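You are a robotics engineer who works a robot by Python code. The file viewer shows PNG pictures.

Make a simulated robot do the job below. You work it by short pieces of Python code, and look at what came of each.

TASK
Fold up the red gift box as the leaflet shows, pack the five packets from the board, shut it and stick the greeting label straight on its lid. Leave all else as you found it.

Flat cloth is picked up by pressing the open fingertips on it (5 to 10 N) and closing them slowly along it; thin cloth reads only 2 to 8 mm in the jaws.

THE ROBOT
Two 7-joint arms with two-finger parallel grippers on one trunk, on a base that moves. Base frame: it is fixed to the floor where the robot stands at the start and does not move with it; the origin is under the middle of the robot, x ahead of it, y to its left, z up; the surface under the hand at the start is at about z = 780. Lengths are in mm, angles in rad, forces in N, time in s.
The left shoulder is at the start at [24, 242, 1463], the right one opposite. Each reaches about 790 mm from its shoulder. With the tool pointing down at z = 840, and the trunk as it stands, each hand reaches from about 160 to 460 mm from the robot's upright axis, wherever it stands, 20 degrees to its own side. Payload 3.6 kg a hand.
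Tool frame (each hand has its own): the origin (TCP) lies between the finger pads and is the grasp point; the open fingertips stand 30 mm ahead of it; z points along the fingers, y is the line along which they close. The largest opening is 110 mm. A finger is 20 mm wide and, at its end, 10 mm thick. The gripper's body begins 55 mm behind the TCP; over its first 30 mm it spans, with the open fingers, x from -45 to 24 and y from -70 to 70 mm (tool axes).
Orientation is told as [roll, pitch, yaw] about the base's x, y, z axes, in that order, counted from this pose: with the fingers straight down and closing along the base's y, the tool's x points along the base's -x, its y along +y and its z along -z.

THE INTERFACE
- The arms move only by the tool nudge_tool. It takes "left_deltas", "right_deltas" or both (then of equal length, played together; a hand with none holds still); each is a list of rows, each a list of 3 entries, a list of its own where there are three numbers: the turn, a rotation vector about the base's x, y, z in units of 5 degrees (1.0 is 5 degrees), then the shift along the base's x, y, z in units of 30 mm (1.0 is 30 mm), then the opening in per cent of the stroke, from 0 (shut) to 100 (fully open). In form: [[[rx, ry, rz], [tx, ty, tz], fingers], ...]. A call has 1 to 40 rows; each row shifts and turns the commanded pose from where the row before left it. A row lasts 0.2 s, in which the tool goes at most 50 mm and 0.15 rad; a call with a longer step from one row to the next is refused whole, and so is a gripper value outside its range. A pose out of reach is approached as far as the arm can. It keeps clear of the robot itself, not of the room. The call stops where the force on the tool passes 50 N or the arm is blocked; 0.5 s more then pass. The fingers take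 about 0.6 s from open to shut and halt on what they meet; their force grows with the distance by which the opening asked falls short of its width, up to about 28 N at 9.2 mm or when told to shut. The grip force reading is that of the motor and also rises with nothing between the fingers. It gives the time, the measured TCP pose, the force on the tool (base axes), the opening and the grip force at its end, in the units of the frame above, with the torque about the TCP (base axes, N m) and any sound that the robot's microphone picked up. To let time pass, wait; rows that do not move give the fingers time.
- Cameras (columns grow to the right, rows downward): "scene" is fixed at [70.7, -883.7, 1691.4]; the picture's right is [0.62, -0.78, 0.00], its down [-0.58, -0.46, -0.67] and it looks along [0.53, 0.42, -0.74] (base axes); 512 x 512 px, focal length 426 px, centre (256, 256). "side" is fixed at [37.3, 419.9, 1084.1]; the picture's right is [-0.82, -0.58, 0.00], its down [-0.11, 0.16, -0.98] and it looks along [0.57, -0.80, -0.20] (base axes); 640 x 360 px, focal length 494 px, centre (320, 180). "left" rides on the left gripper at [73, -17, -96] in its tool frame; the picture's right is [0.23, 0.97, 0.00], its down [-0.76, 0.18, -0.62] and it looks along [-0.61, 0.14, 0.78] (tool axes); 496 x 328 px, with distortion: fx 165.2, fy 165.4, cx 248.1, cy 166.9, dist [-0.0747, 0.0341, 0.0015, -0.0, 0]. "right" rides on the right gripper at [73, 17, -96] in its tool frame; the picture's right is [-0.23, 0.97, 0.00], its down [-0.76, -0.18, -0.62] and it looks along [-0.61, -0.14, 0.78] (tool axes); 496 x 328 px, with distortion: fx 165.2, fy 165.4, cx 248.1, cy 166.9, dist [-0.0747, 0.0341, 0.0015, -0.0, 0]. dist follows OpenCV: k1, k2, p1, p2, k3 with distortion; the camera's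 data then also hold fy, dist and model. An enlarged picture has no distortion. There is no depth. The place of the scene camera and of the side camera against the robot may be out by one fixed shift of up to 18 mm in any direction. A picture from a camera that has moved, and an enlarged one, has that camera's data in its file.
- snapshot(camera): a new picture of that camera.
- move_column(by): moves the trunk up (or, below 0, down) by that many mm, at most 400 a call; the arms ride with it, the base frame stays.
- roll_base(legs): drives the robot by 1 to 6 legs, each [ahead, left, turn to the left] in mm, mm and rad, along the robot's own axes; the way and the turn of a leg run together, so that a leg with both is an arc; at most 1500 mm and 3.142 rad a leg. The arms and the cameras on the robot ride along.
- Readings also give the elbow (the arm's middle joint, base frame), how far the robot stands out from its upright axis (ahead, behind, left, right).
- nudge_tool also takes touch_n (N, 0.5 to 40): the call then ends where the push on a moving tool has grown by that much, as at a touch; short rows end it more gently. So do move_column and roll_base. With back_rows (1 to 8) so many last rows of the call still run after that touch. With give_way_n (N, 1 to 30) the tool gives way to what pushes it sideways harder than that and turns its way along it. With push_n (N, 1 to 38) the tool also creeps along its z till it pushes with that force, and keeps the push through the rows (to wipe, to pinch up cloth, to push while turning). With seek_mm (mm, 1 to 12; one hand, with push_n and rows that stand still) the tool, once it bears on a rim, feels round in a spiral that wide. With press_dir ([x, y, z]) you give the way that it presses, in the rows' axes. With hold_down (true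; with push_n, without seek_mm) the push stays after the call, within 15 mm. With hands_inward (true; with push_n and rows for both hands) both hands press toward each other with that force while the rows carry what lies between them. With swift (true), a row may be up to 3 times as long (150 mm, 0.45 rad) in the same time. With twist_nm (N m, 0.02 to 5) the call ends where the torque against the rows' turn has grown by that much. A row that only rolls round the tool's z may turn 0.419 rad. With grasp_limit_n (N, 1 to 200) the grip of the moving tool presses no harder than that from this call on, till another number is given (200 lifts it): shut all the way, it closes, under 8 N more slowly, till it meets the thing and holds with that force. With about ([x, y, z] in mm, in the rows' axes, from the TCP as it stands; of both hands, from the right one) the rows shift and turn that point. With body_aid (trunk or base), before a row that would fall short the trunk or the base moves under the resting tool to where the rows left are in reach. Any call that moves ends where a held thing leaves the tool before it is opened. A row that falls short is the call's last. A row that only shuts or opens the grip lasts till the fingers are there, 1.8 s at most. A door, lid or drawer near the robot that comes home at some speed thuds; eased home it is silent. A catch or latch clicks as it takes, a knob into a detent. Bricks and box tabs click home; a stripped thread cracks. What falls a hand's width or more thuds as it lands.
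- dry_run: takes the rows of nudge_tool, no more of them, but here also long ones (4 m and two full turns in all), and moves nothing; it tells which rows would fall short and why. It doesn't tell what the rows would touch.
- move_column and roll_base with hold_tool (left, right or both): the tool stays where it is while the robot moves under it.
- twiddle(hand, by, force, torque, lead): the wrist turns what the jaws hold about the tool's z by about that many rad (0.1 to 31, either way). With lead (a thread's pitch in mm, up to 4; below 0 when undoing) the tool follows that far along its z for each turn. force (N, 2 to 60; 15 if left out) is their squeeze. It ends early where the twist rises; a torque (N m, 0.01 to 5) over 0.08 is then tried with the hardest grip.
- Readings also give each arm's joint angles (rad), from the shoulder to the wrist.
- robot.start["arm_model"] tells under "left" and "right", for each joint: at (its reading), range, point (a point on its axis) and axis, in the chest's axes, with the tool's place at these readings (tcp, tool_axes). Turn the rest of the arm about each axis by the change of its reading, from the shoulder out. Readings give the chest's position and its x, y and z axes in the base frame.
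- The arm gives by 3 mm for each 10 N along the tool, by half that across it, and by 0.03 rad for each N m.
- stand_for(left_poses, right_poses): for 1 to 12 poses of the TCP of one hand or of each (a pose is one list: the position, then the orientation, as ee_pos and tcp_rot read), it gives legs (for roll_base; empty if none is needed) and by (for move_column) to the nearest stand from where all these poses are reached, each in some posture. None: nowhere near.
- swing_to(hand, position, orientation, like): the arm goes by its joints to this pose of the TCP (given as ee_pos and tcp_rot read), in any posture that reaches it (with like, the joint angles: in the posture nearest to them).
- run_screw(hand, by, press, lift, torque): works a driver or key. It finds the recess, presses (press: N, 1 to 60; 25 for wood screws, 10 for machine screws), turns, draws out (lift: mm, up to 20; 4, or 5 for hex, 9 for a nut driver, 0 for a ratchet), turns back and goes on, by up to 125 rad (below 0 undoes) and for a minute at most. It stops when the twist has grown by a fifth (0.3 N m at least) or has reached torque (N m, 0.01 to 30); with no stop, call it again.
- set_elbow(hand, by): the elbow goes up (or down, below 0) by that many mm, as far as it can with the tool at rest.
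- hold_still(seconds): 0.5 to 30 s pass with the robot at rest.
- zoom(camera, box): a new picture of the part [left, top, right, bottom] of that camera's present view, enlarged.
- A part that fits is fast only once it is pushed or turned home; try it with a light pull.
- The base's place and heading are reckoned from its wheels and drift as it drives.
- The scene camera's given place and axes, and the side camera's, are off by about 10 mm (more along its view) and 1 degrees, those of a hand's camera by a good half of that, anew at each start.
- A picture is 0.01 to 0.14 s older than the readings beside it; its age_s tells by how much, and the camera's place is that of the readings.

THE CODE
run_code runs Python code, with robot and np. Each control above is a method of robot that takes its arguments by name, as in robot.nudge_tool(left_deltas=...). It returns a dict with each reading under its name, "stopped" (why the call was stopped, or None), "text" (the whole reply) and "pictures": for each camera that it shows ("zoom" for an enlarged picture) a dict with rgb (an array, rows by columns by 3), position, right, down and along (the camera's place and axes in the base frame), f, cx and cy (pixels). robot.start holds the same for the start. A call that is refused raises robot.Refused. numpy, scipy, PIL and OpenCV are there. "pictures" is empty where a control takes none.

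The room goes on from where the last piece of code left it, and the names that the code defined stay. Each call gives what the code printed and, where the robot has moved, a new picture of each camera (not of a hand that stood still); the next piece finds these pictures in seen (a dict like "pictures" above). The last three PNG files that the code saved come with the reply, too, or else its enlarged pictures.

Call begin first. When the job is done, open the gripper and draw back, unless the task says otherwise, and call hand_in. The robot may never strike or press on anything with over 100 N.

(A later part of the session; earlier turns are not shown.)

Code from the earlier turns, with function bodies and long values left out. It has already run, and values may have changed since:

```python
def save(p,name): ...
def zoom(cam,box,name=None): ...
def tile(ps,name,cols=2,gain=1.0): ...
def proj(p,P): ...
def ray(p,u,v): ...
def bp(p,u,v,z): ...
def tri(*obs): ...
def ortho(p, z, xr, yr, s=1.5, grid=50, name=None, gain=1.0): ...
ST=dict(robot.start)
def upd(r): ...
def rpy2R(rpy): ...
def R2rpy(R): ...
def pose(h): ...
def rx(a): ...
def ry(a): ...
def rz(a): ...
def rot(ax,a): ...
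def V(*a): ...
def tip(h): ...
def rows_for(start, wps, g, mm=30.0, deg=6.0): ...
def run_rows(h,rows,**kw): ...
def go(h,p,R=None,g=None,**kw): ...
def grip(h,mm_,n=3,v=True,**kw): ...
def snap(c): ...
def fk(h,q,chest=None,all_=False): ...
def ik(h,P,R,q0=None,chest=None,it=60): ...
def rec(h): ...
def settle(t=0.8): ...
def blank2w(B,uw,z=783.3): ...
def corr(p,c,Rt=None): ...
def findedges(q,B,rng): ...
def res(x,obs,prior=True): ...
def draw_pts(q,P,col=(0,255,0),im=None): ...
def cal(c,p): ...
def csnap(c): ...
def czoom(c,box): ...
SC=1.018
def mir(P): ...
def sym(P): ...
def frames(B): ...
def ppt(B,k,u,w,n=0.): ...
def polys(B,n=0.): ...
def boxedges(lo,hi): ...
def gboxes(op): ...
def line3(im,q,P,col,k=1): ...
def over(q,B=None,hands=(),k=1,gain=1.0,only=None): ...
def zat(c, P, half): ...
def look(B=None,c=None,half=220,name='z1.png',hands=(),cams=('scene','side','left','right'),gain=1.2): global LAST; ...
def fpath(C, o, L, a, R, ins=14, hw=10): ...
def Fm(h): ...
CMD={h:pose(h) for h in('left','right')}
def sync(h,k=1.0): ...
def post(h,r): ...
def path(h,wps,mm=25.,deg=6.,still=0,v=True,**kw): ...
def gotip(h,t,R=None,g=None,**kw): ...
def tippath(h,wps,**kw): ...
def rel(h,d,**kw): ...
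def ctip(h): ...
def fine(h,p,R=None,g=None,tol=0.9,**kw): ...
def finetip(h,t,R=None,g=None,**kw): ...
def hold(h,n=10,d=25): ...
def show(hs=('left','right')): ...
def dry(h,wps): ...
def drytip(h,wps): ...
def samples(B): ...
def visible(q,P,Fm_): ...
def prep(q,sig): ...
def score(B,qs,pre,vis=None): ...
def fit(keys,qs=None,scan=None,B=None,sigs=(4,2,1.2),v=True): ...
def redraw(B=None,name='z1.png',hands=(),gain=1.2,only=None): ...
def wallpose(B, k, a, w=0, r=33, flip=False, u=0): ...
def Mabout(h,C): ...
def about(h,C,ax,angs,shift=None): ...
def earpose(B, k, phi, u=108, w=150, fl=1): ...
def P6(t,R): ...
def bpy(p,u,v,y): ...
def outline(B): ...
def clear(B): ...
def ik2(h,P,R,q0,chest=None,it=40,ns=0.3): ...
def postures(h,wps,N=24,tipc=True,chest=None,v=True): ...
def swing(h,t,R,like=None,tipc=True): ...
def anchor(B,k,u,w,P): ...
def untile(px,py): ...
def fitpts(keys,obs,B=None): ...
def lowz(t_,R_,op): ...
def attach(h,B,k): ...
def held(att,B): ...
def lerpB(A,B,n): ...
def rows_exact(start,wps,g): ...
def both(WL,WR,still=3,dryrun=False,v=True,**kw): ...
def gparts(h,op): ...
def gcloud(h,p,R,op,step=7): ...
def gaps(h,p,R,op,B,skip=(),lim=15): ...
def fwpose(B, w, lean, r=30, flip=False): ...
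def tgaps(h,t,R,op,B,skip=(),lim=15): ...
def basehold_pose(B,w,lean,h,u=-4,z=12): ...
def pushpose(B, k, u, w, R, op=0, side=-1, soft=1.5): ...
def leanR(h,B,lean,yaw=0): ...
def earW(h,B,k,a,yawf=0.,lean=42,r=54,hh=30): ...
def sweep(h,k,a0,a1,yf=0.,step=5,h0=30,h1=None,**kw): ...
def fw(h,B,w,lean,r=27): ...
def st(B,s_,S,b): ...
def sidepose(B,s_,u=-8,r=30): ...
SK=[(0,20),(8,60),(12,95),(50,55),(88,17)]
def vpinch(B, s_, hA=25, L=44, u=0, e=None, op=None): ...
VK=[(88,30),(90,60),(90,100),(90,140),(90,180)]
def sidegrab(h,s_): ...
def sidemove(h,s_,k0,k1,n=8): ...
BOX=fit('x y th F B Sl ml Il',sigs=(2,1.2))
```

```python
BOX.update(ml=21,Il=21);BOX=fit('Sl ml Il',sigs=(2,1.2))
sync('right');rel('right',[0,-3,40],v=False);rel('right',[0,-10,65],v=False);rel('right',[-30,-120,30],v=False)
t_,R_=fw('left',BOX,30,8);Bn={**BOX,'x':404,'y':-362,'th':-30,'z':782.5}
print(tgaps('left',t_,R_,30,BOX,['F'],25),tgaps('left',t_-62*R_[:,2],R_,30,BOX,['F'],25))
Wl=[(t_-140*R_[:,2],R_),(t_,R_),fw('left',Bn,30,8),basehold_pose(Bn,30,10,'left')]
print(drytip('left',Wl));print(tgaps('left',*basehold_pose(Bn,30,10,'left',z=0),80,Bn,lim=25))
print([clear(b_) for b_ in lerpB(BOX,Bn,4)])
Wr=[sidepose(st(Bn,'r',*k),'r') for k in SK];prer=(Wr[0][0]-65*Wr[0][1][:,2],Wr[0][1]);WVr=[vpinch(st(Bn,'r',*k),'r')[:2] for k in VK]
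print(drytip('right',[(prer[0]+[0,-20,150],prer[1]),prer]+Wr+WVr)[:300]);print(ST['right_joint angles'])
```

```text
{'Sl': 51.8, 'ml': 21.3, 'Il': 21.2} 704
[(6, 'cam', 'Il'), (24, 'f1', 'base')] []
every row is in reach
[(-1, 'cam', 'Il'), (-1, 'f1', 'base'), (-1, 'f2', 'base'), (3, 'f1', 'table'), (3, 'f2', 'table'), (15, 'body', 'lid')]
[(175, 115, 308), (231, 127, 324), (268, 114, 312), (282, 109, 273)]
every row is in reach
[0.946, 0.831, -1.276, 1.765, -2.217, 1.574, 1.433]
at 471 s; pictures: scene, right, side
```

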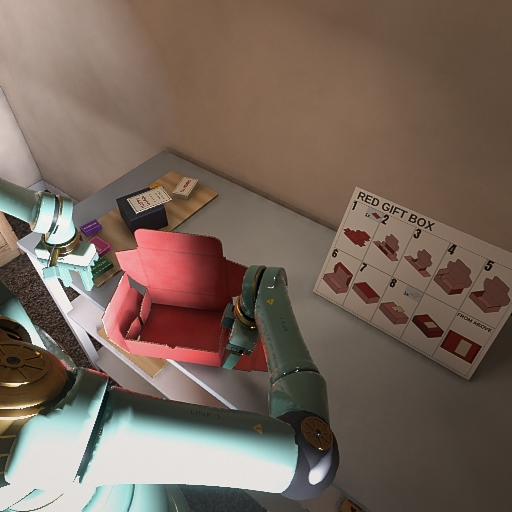

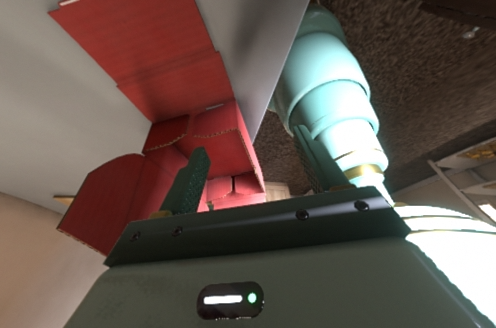

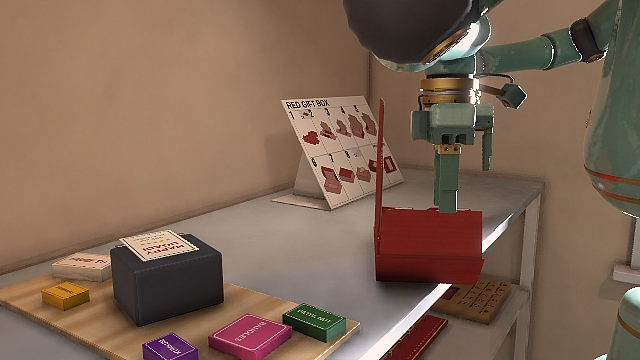

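```python
t_,R_=fw('left',BOX,28,0.01);print(tgaps('left',t_,R_,30,BOX,['F'],25))
tl=ctip('left');gotip('left',V(tl[0],tl[1],960),v=False)
gotip('left',V(t_[0],t_[1],960),R_,28,v=False);gotip('left',t_+[0,0,60],R_,v=False);finetip('left',t_,R_,mm=12)
for g in (20,8): grip('left',g,n=2,v=False)
grip('left',0,n=3)
gotip('right',prer[0]+[0,-40,150],prer[1],58,v=False)
AL=attach('left',BOX,'F')
path('left',[held(AL,b_) for b_ in lerpB(BOX,Bn,24)],still=3);BOX={**Bn,'z':781.7}
for g in(8,20,32): grip('left',g,n=2,v=False)
rel('left',[0,0,55],v=False)
look(BOX,half=220,c=V(380,-420,830));BOX=fit('x y th eBr eFr B F Sl');redraw(BOX)
```

```text
[]
L tip [ 320.1 -385.3  808.9] rpy [  1.2   0.  -60.3] F [-0.3  0.4  0.1] M [0.1, 0.05, 0.06] op 2.4 g 27.5 
L tip [ 350.8 -298.8  808.1] rpy [   1.2    0.1 -120. ] F [ 0.  -1.  -0.3] M [-0.02, -0.03, 0.0] op 2.4 g 27.7 
{'x': 401.6, 'y': -360.3, 'th': -30.6, 'eBr': 90.5, 'eFr': 95.8, 'B': 90.8, 'F': 90.9, 'Sl': 50.8} 1259
at 496 s; pictures: scene, right, left, side, z1.png
```

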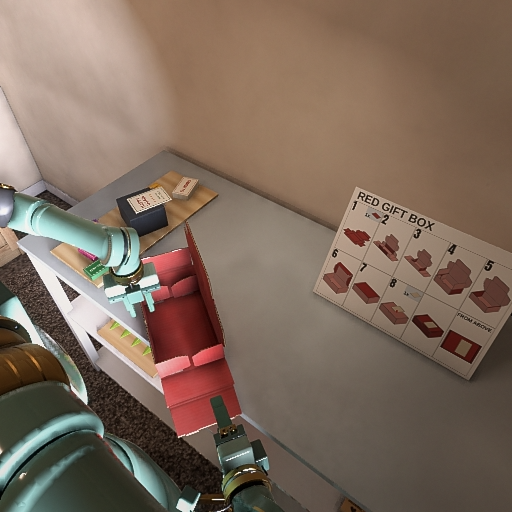

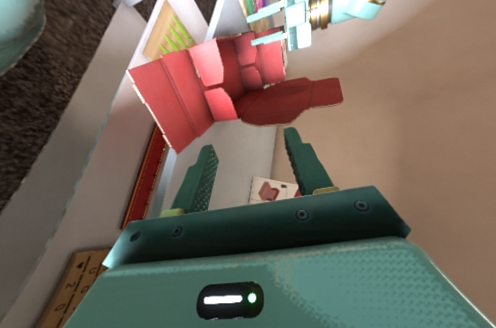

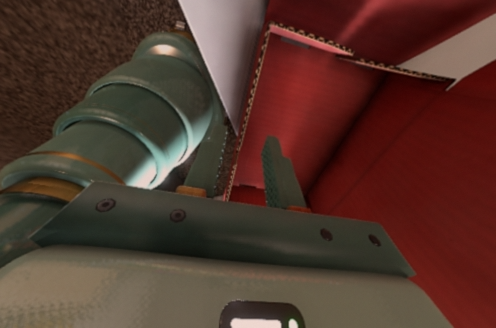

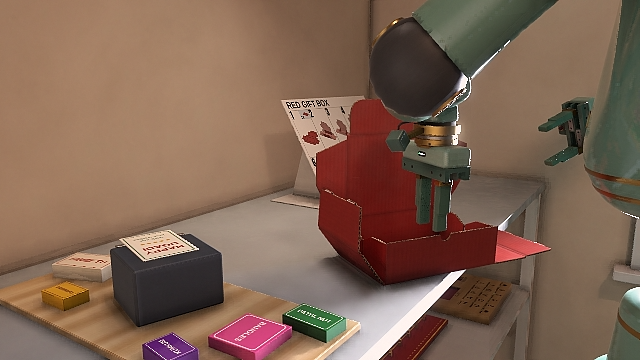

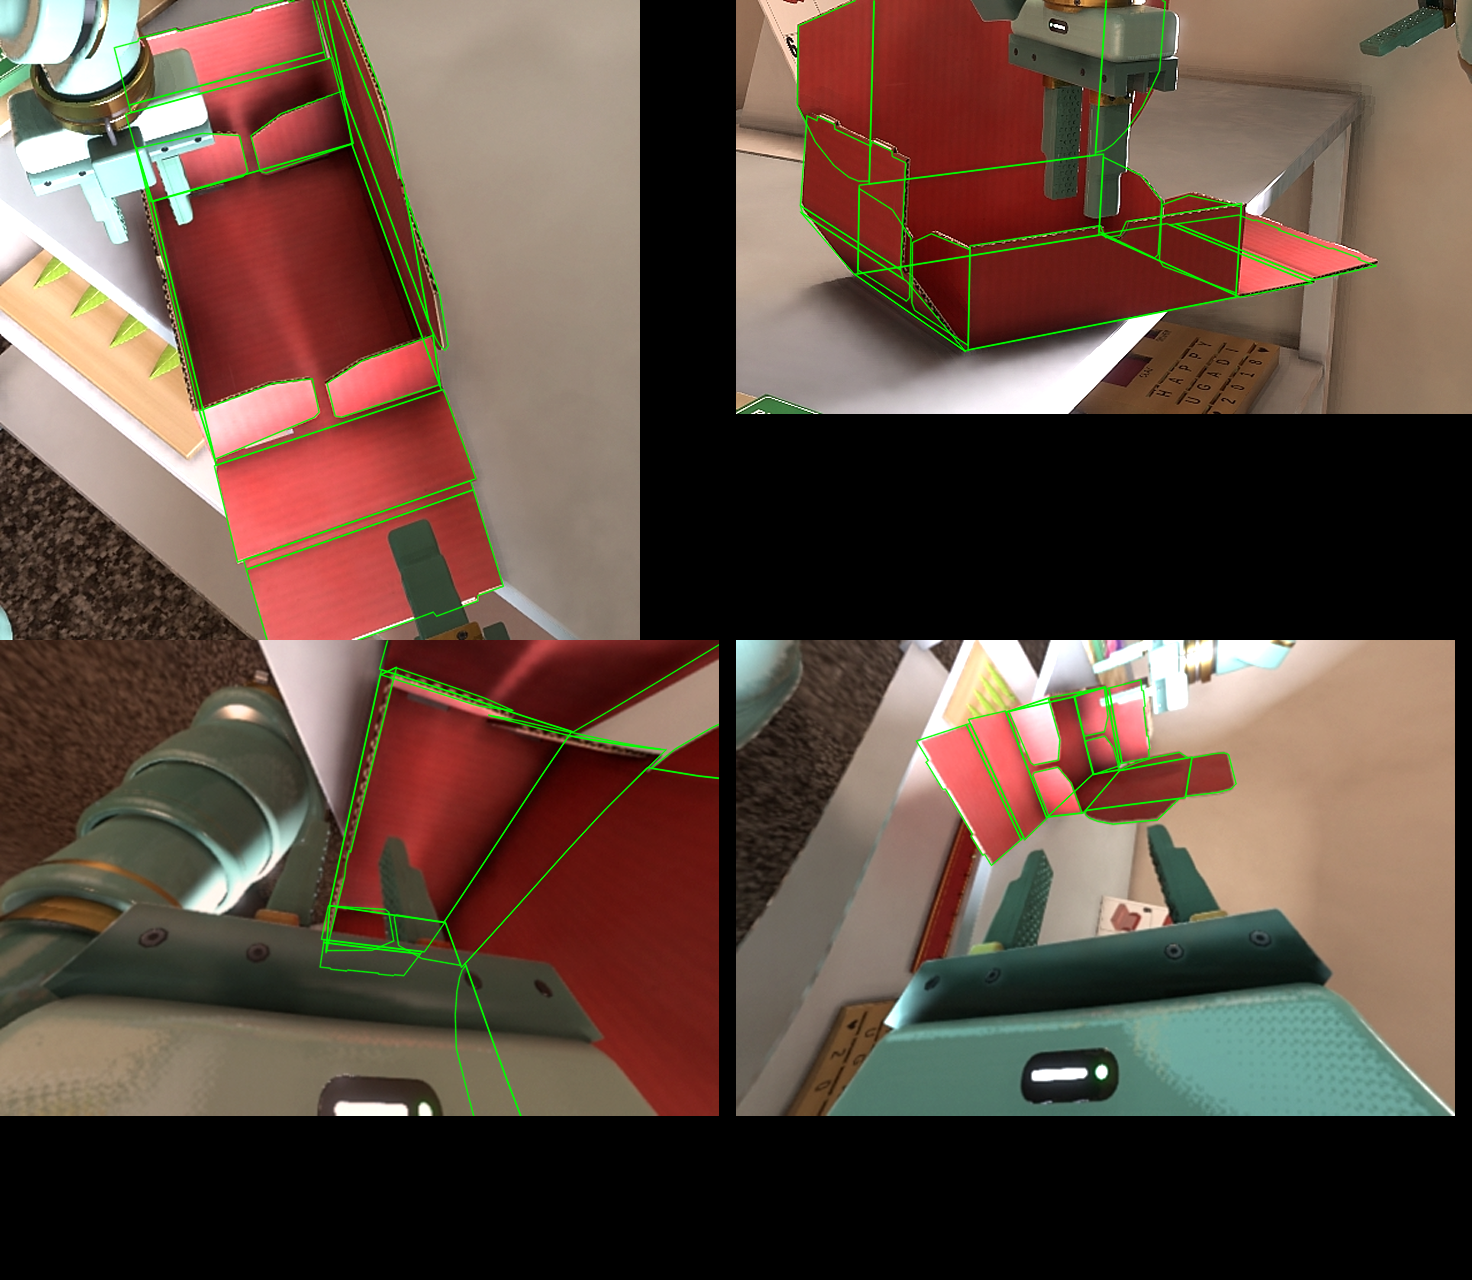

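```python
tH,RH=basehold_pose(BOX,16,8,'left');print(tgaps('left',tH-[0,0,12],RH,80,BOX,lim=25))
rel('left',[0,0,15],v=False);gotip('left',tH+[0,0,85],RH,72,v=False);finetip('left',tH,RH)
hold('left',14)
SKr=[(0,20),(8,60),(12,95),(50,50),(75,25),(86,12)]
Wr=[sidepose(st(BOX,'r',*k),'r') for k in SKr];prer=(Wr[0][0]-65*Wr[0][1][:,2],Wr[0][1])
for k,w in zip(SKr,Wr): print(k,tgaps('right',*w,3,st(BOX,'r',*k),['Ir']))
def hgap(pl,pr):
    from scipy.spatial import cKDTree
    A=np.vstack(list(gcloud('left',*pl).values()));Bc=np.vstack(list(gcloud('right',*pr).values()));return round(cKDTree(A).query(Bc)[0].min())
WVr=[vpinch(st(BOX,'r',*k),'r') for k in VK]
print([hgap((*pose('left'),80),(w[0]-30*w[1][:,2],w[1],3)) for w in Wr+WVr])
print(drytip('right',[prer]+Wr+[w[:2] for w in WVr])[:300])
gotip('right',prer[0],prer[1],58,still=2)
look(BOX,half=220,c=V(350,-460,830));BOX=fit('x y th');redraw(BOX,hands=['right'])
```

```text
[(0, 'f1', 'base'), (0, 'f2', 'base'), (3, 'f1', 'table'), (3, 'f2', 'table'), (14, 'body', 'lid'), (16, 'body', 'F')]
L tip [ 406.1 -343.9  784. ] rpy [   0.    -7.9 -120.8] F [-2.9  3.8 14.1] M [0.18, 0.12, 0.03] op 79.2 g 0.0 
(0, 20) []
(8, 60) []
(12, 95) []
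(50, 50) []
(75, 25) []
(86, 12) []
[213, 160, 67, 70, 47, 40, 89, 78, 81, 55, 35]
every row is in reach
R tip [ 254.8 -595.5  811.5] rpy [ 69.9   0.1 -30.1] F [ 0.8  0.  -0.2] M [0.01, 0.06, 0.0] op 63.3 g 0.0 
{'x': 402.6, 'y': -360.2, 'th': -30.8} 982
at 508 s; pictures: scene, right, left, side, z1.png
```

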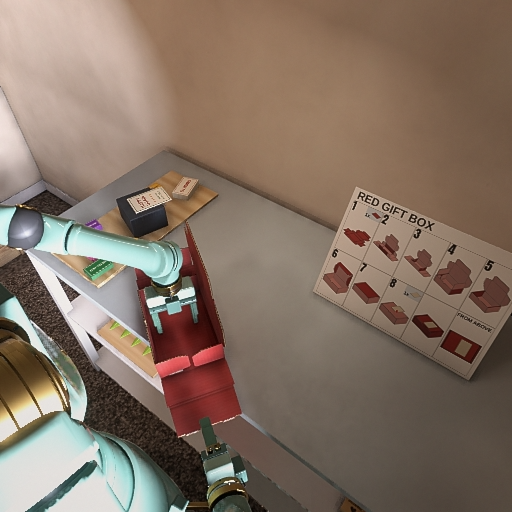

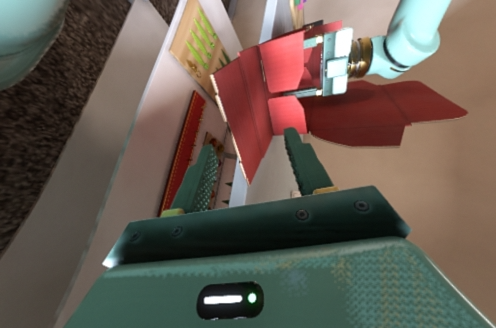

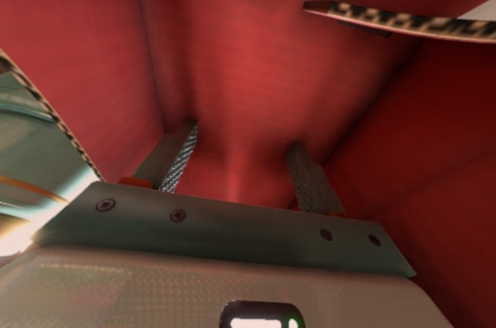

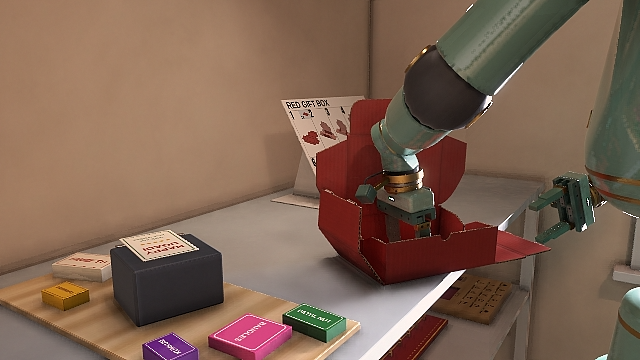

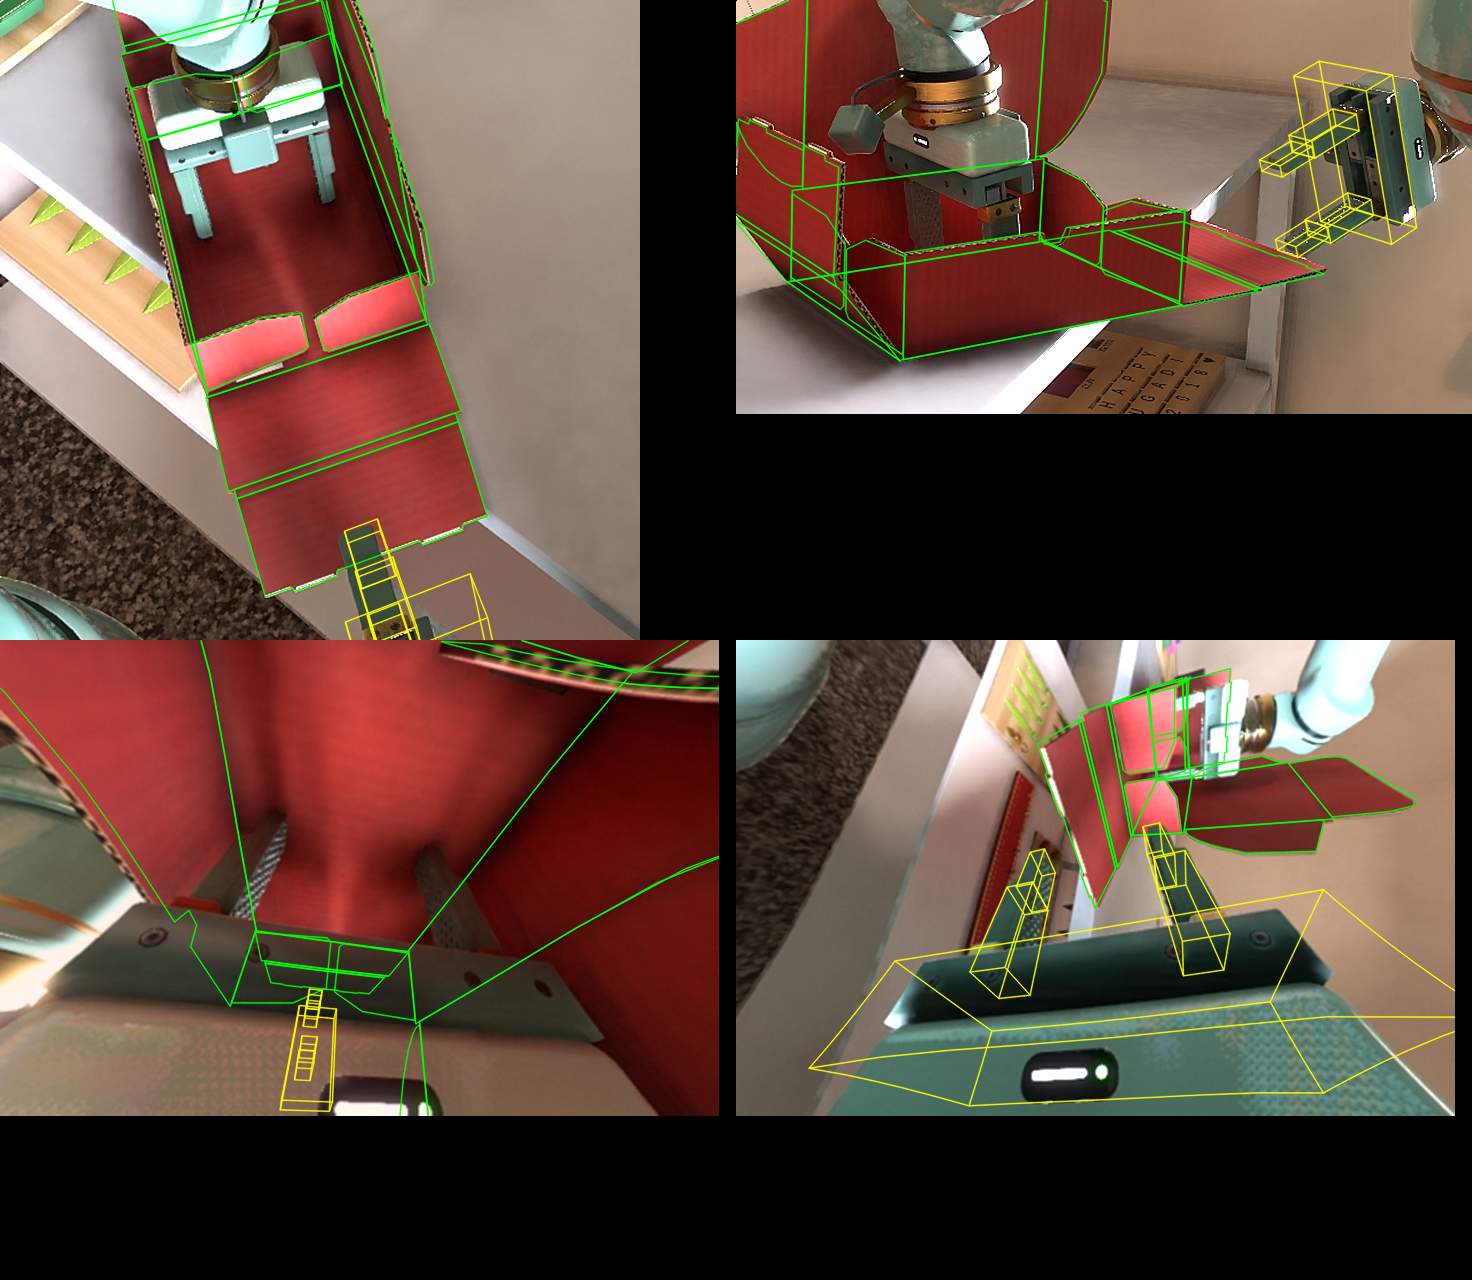

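```python
sidegrab('right','r')
for k0,k1 in zip(SKr[:-1],SKr[1:]):
    if sidemove('right','r',k0,k1,10)>12: break
else:
    sidemove('right','r',SKr[-1],(56,36),10)
    for g in(8,20,40): grip('right',g,n=2,v=False)
    rel('right',-55*CMD['right'][1][:,2],still=2,v=False)
    rel('right',[-40,-70,0],still=2,v=False)
    BOX.update(Sr=51,mr=21,Ir=21)
look(BOX,half=170,c=V(350,-450,850));BOX=fit('x y th F B Sr Ir',sigs=(3,2,1.2));redraw(BOX)
```

```text
R tip [ 284.8 -543.6  792.4] rpy [ 70.5  -0.2 -30.6] F [1.1 3.4 1.4] M [0.18, -0.07, 0.03] op 2.1 g 27.9 
(8, 60) [-2.3 -1.6  0.9] [-0.18, -0.24, -0.02] other [-1.  -0.9 16.7] None
(12, 95) [-1.2 -3.4  0.9] [-0.14, 0.04, 0.2] other [-0.1 -0.7 12.7] None
(50, 50) [-4.4 -5.7 -2.2] [-0.28, 0.09, 0.17] other [ 1.6  2.7 13.3] None
(75, 25) [ 0.9  0.8 -6.3] [-0.03, -0.09, 0.09] other [ 2.   3.1 13.9] None
(86, 12) [-0.5 -0.6 -6. ] [-0.14, -0.14, 0.14] other [-0.1  2.3 12.4] None
(56, 36) [ 1.8  4.1 -6.6] [0.2, -0.19, 0.12] other [-1.2 -2.4 12.7] None
{'x': 409.2, 'y': -357.1, 'th': -30.8, 'F': 89.0, 'B': 89.0, 'Sr': 55.8, 'Ir': 24.3} 421
at 538 s; pictures: scene, right, side, z1.png
```

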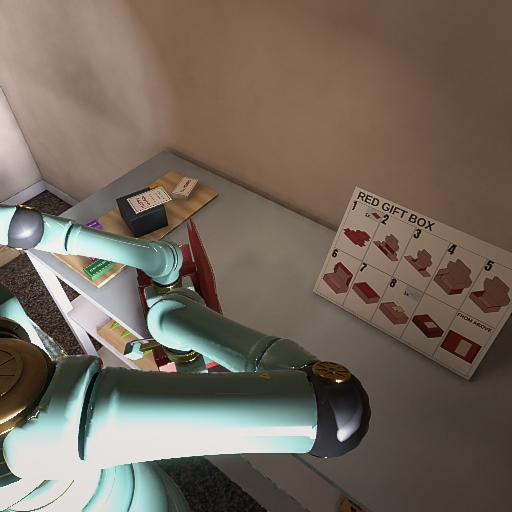

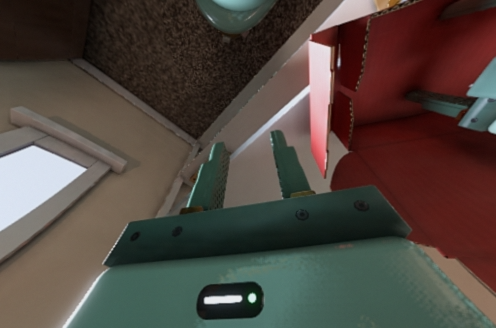

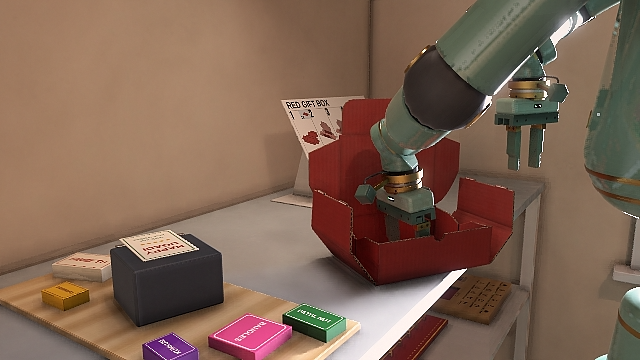

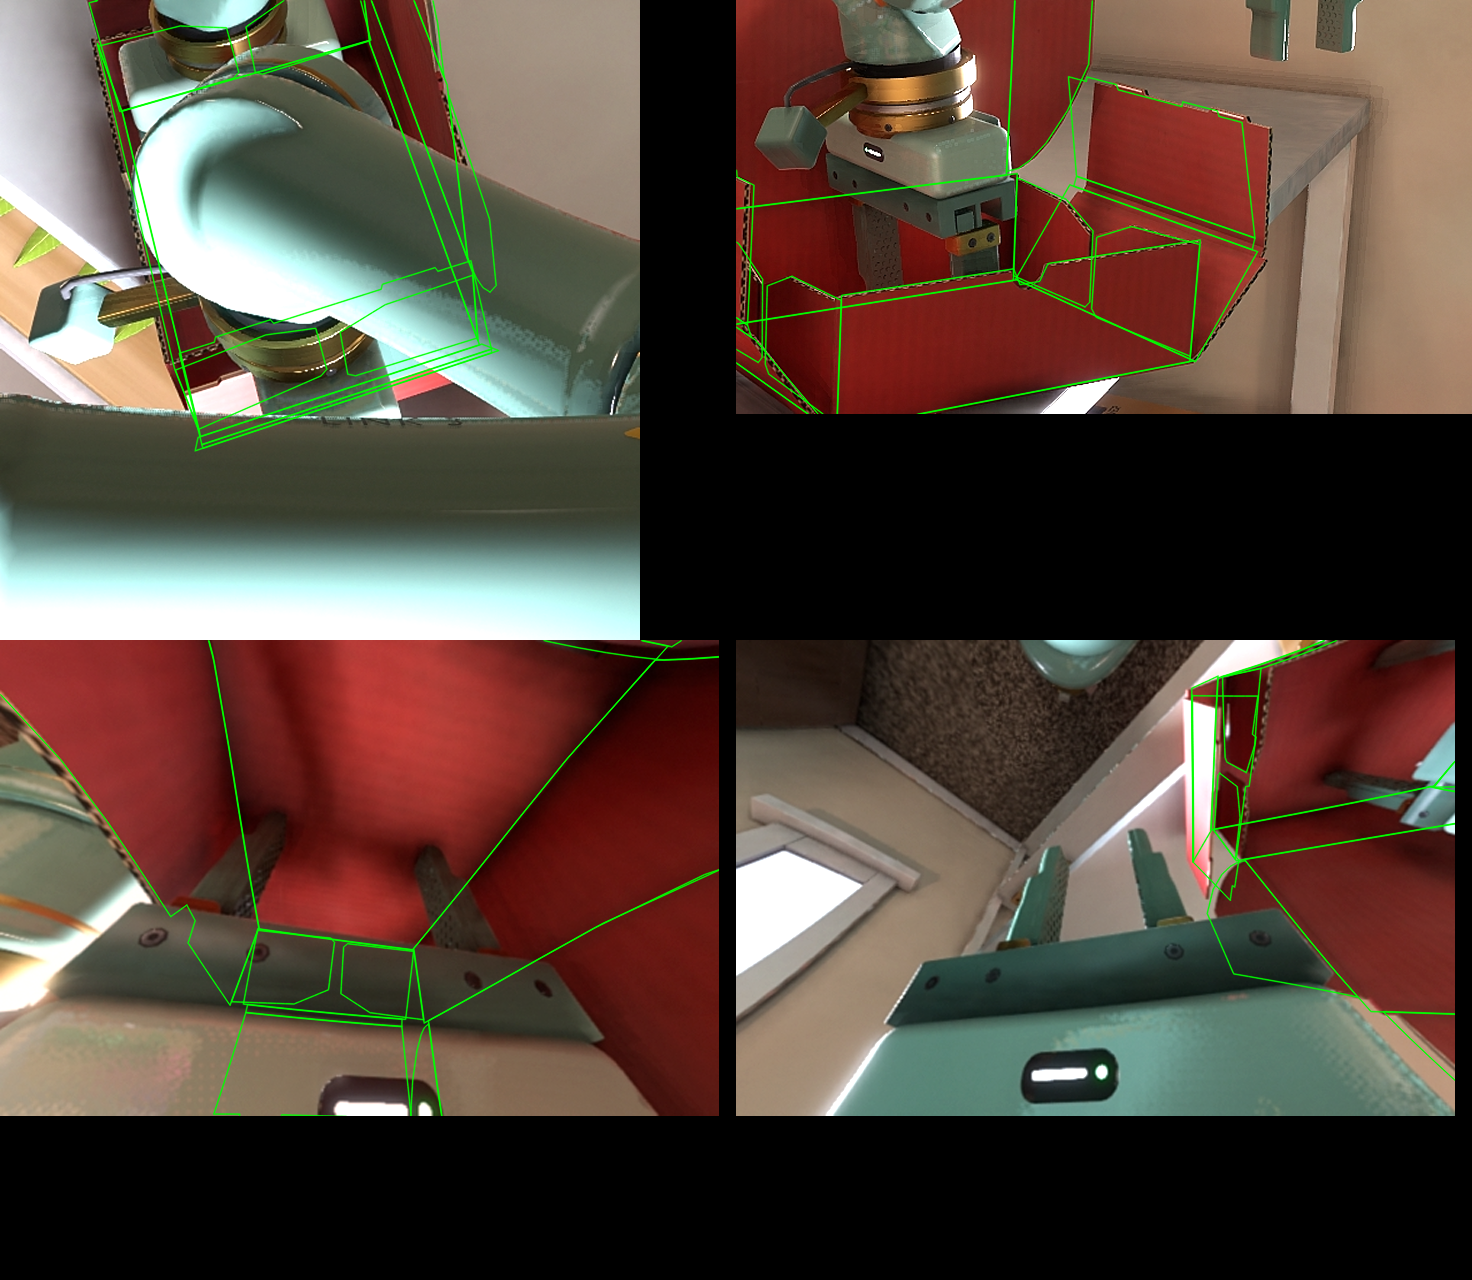

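```python
def vpre(B,s_,S,b,e,o,L=44,u=0,back=0):
    sg=1 if s_=='l' else -1;Bq=st(B,s_,S,b);RI,tI=frames(Bq)['I'+s_];Bp=RI@V(u,sg*(186.5*SC+L),-1.6)+tI
    Rb=rz(B['th']);inw=Rb@V(0,-sg,0);z=inw*np.cos(np.radians(e))-V(0,0,1)*np.sin(np.radians(e));yu=inw*np.sin(np.radians(e))+V(0,0,1)*np.cos(np.radians(e));xx=Rb@V(-1,0,0)
    return Bp-yu*o/2-inw*back,np.stack([xx,np.cross(z,xx),z],1),o/1.1
BOX.update(Sr=50,mr=20,Ir=20,x=407,y=-358)
p0=vpre(BOX,'r',50,40,20,90,back=35);print(p0[0],tgaps('right',*p0[:2],90,BOX,lim=30))
gotip('right',p0[0]+[-10,-20,70],p0[1],p0[2],v=False);gotip('right',p0[0],p0[1],still=3)
look(BOX,half=170,c=V(370,-430,850));BOX=fit('x y th F B Sr Ir');redraw(BOX)
```

```text
[ 298.1 -540.8  842.7] []
R tip [ 298.4 -539.3  843.3] rpy [ 70.    0.1 -30.8] F [-0.2 -0.6  0.5] M [-0.02, 0.02, 0.01] op 90.0 g 0.1 
{'x': 409.9, 'y': -353.9, 'th': -31.6, 'F': 90.5, 'B': 88.6, 'Sr': 47.0, 'Ir': 22.8} 785
at 543 s; pictures: scene, right, side, z1.png
```

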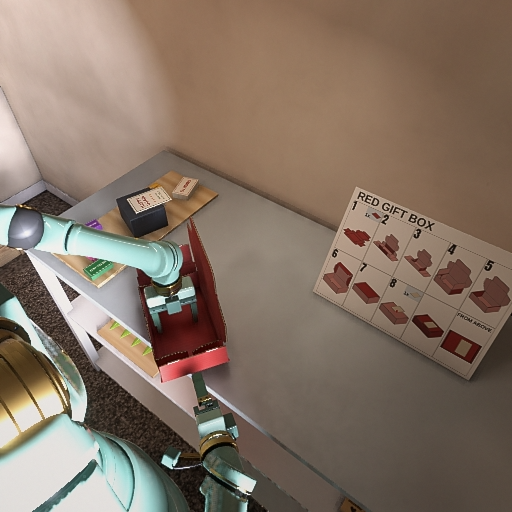

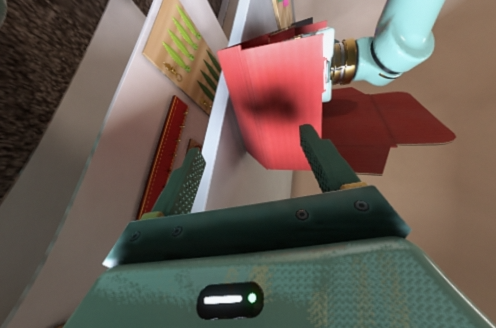

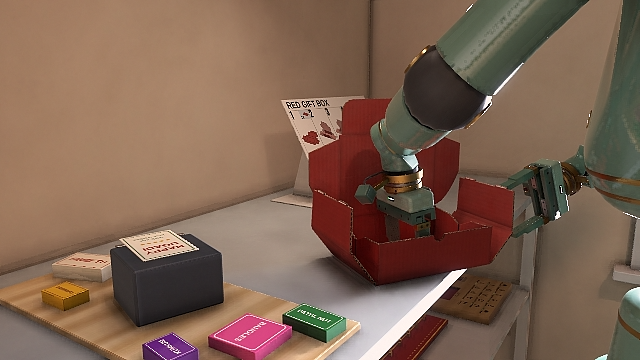

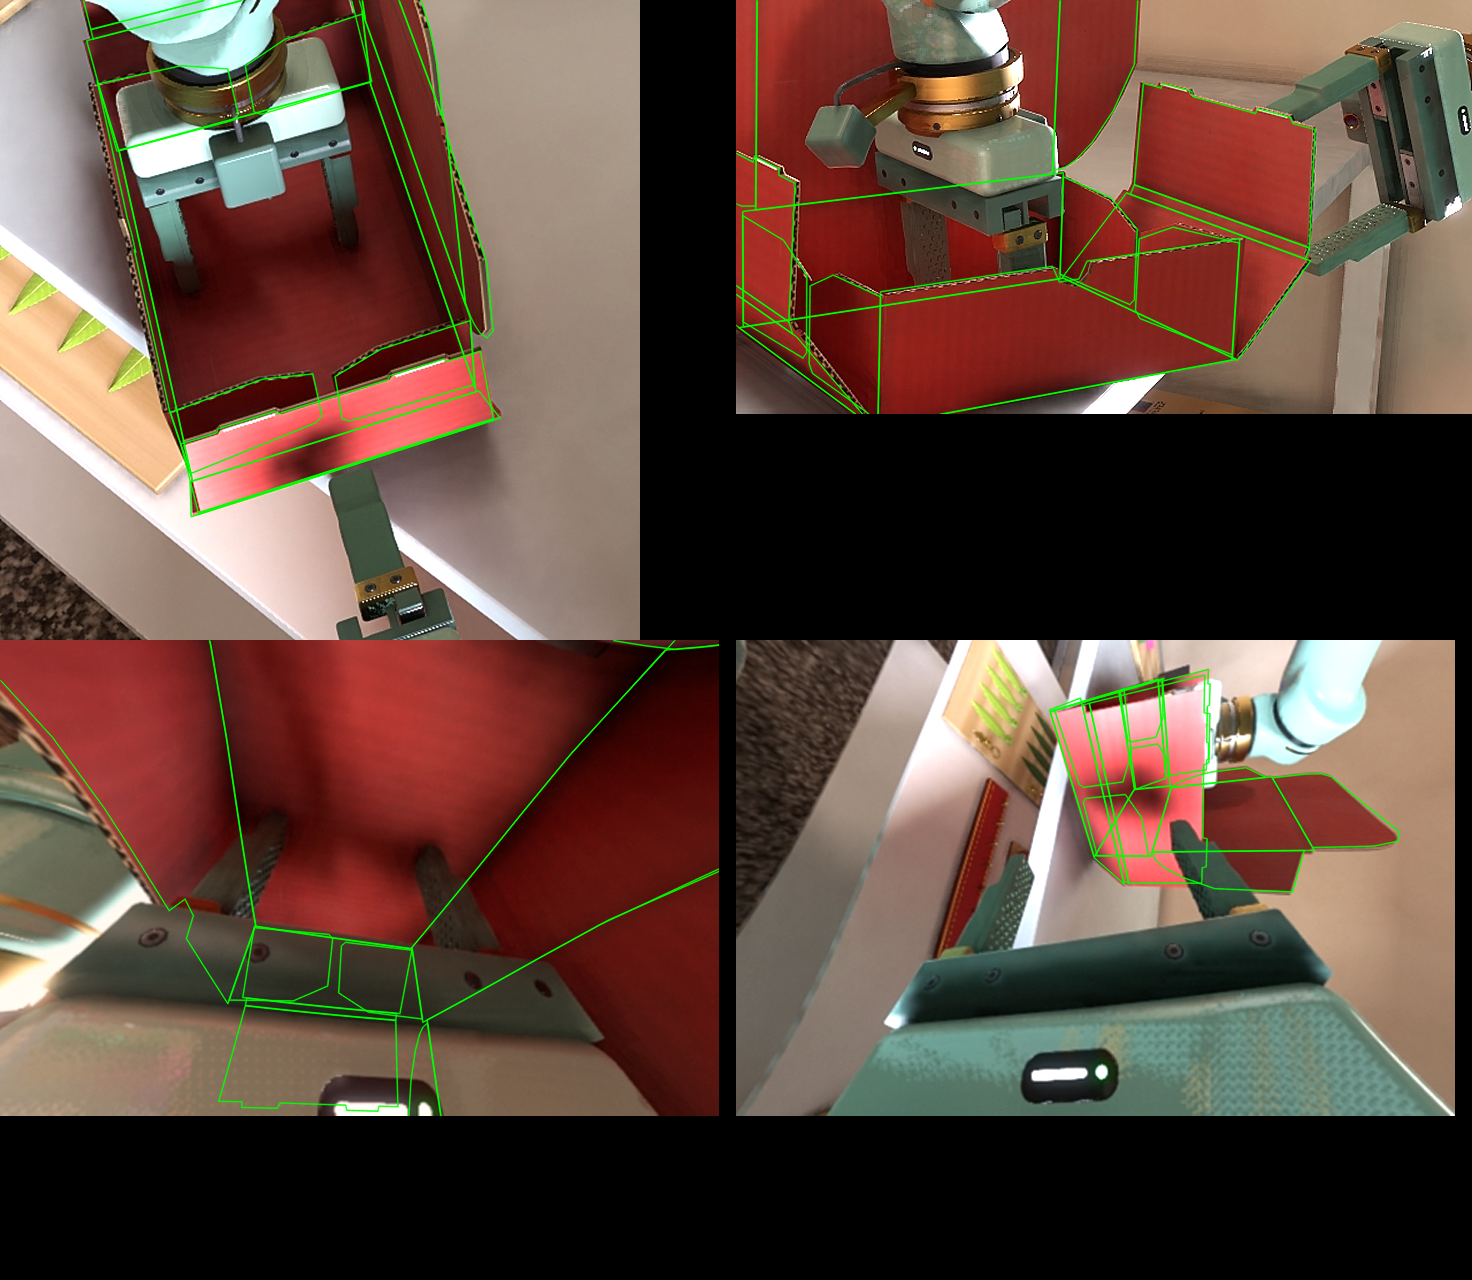

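```python
def vroll(h,s_,b0,b1,S=89.5,step=10,dz=0,**kw):
    n=max(1,int(round(abs(b1-b0)/step)));W=[]
    for b in np.linspace(b0,b1,n+1)[1:]:
        t_,R_,o_=vpinch(st(BOX,s_,S,b),s_,**kw);w=(t_+[0,0,dz],R_,o_/1.1);W+=[w,w]
    tippath(h,W,still=3,v=False,deg=7.5);BOX.update(st(BOX,s_,S,b1))
    print(b1,'op',ST[h+'_opening'],'asked',round(o_,1),'g',ST[h+'_grip_force'],Fm(h),ST[h+'_moment'],'other',Fm('left' if h=='right' else 'right'),ST['stopped']);return np.linalg.norm(Fm(h))
W=[vpre(BOX,'r',47,42,20,90,back=8)]+[vpre(BOX,'r',S,42,21,90) for S in np.linspace(47,88,11)]
tippath('right',W,mm=8,still=3)
for b0,b1 in((42,62),(62,82)):
    if vroll('right','r',b0,b1)>10: break
look(BOX,half=150,c=V(370,-430,850),hands=['right'])
```

```text
R tip [ 354.7 -442.1  848.3] rpy [ 69.1   0.4 -31.3] F [-0.4 -1.9  1.1] M [-0.09, 0.02, 0.04] op 90.1 g 0.3 
62 op 84.2 asked 83.9 g 0.6 [-0.6 -0.1  0.9] [0.04, 0.01, 0.02] other [-0.5  0.3 13.5] None
82 op 75.7 asked 75.3 g 0.8 [ 0.3 -0.4  1.5] [0.08, -0.02, -0.02] other [ 0.7 -0.6 13.1] None
at 551 s; pictures: scene, right, side, z1.png
```

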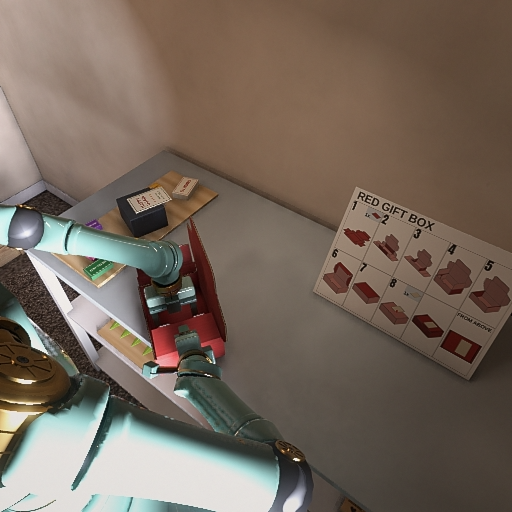

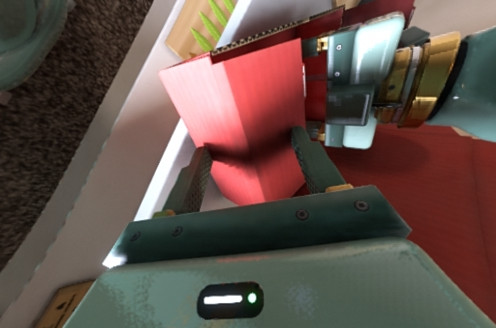

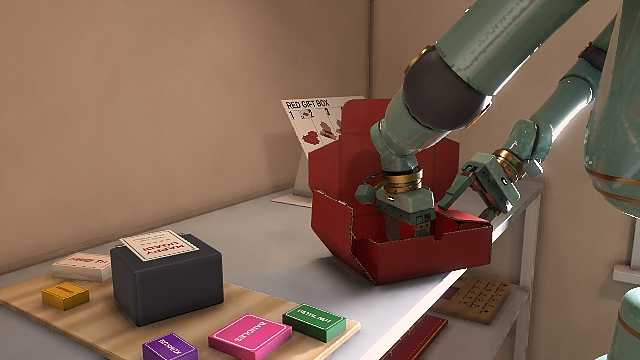

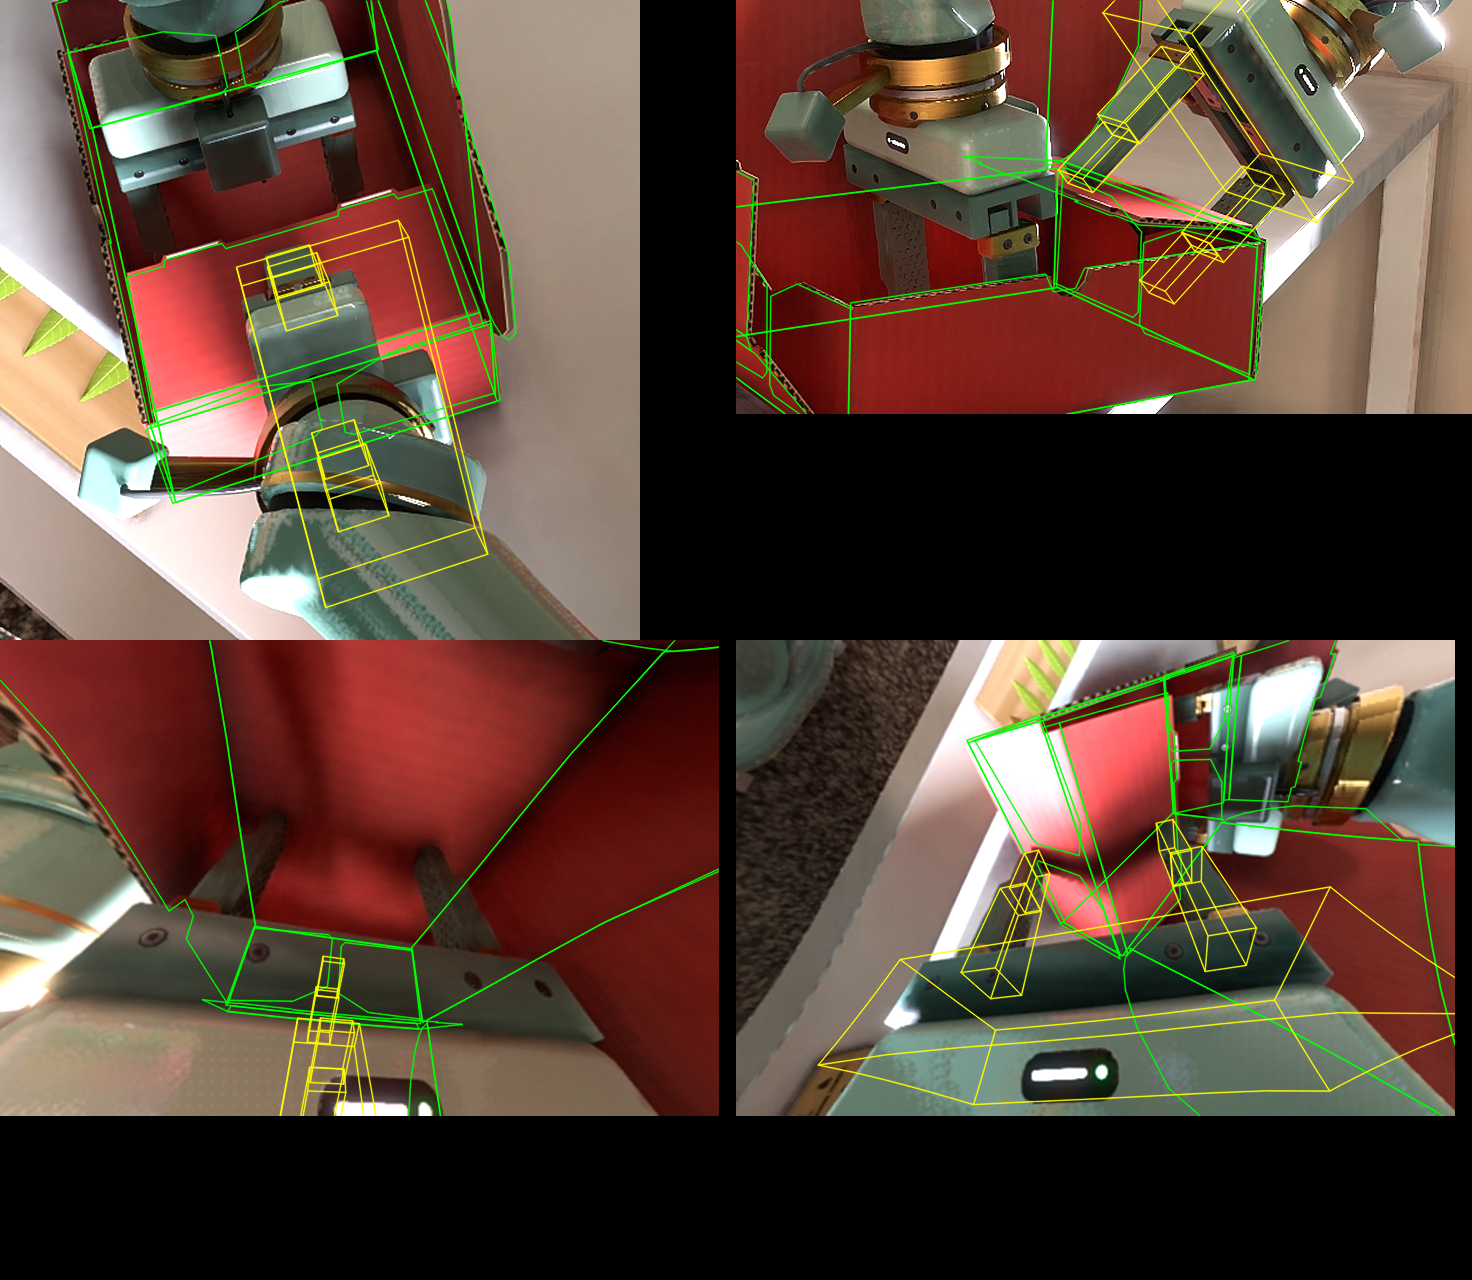

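```python
for b0,b1 in((82,92),(92,102),(102,115),(115,135)):
    if vroll('right','r',b0,b1,step=7)>8: break
look(BOX,half=150,c=V(370,-430,840))
```

```text
92 op 70.9 asked 70.2 g 0.9 [0.6 0.4 1.8] [0.09, -0.07, -0.05] other [ 0.3  0.3 13.6] None
102 op 65.1 asked 64.6 g 0.8 [0.7 0.3 2.6] [0.04, -0.06, 0.0] other [-0.5  1.8 13.6] None
115 op 56.9 asked 56.7 g 1.1 [-0.4  1.5  1.9] [0.1, -0.07, 0.05] other [-0.5  0.1 13.2] None
135 op 43.4 asked 43.3 g 0.5 [1.1 0.9 1.2] [0.07, -0.05, 0.01] other [-0.3  0.4 13.9] None
at 557 s; pictures: scene, right, side, z1.png
```

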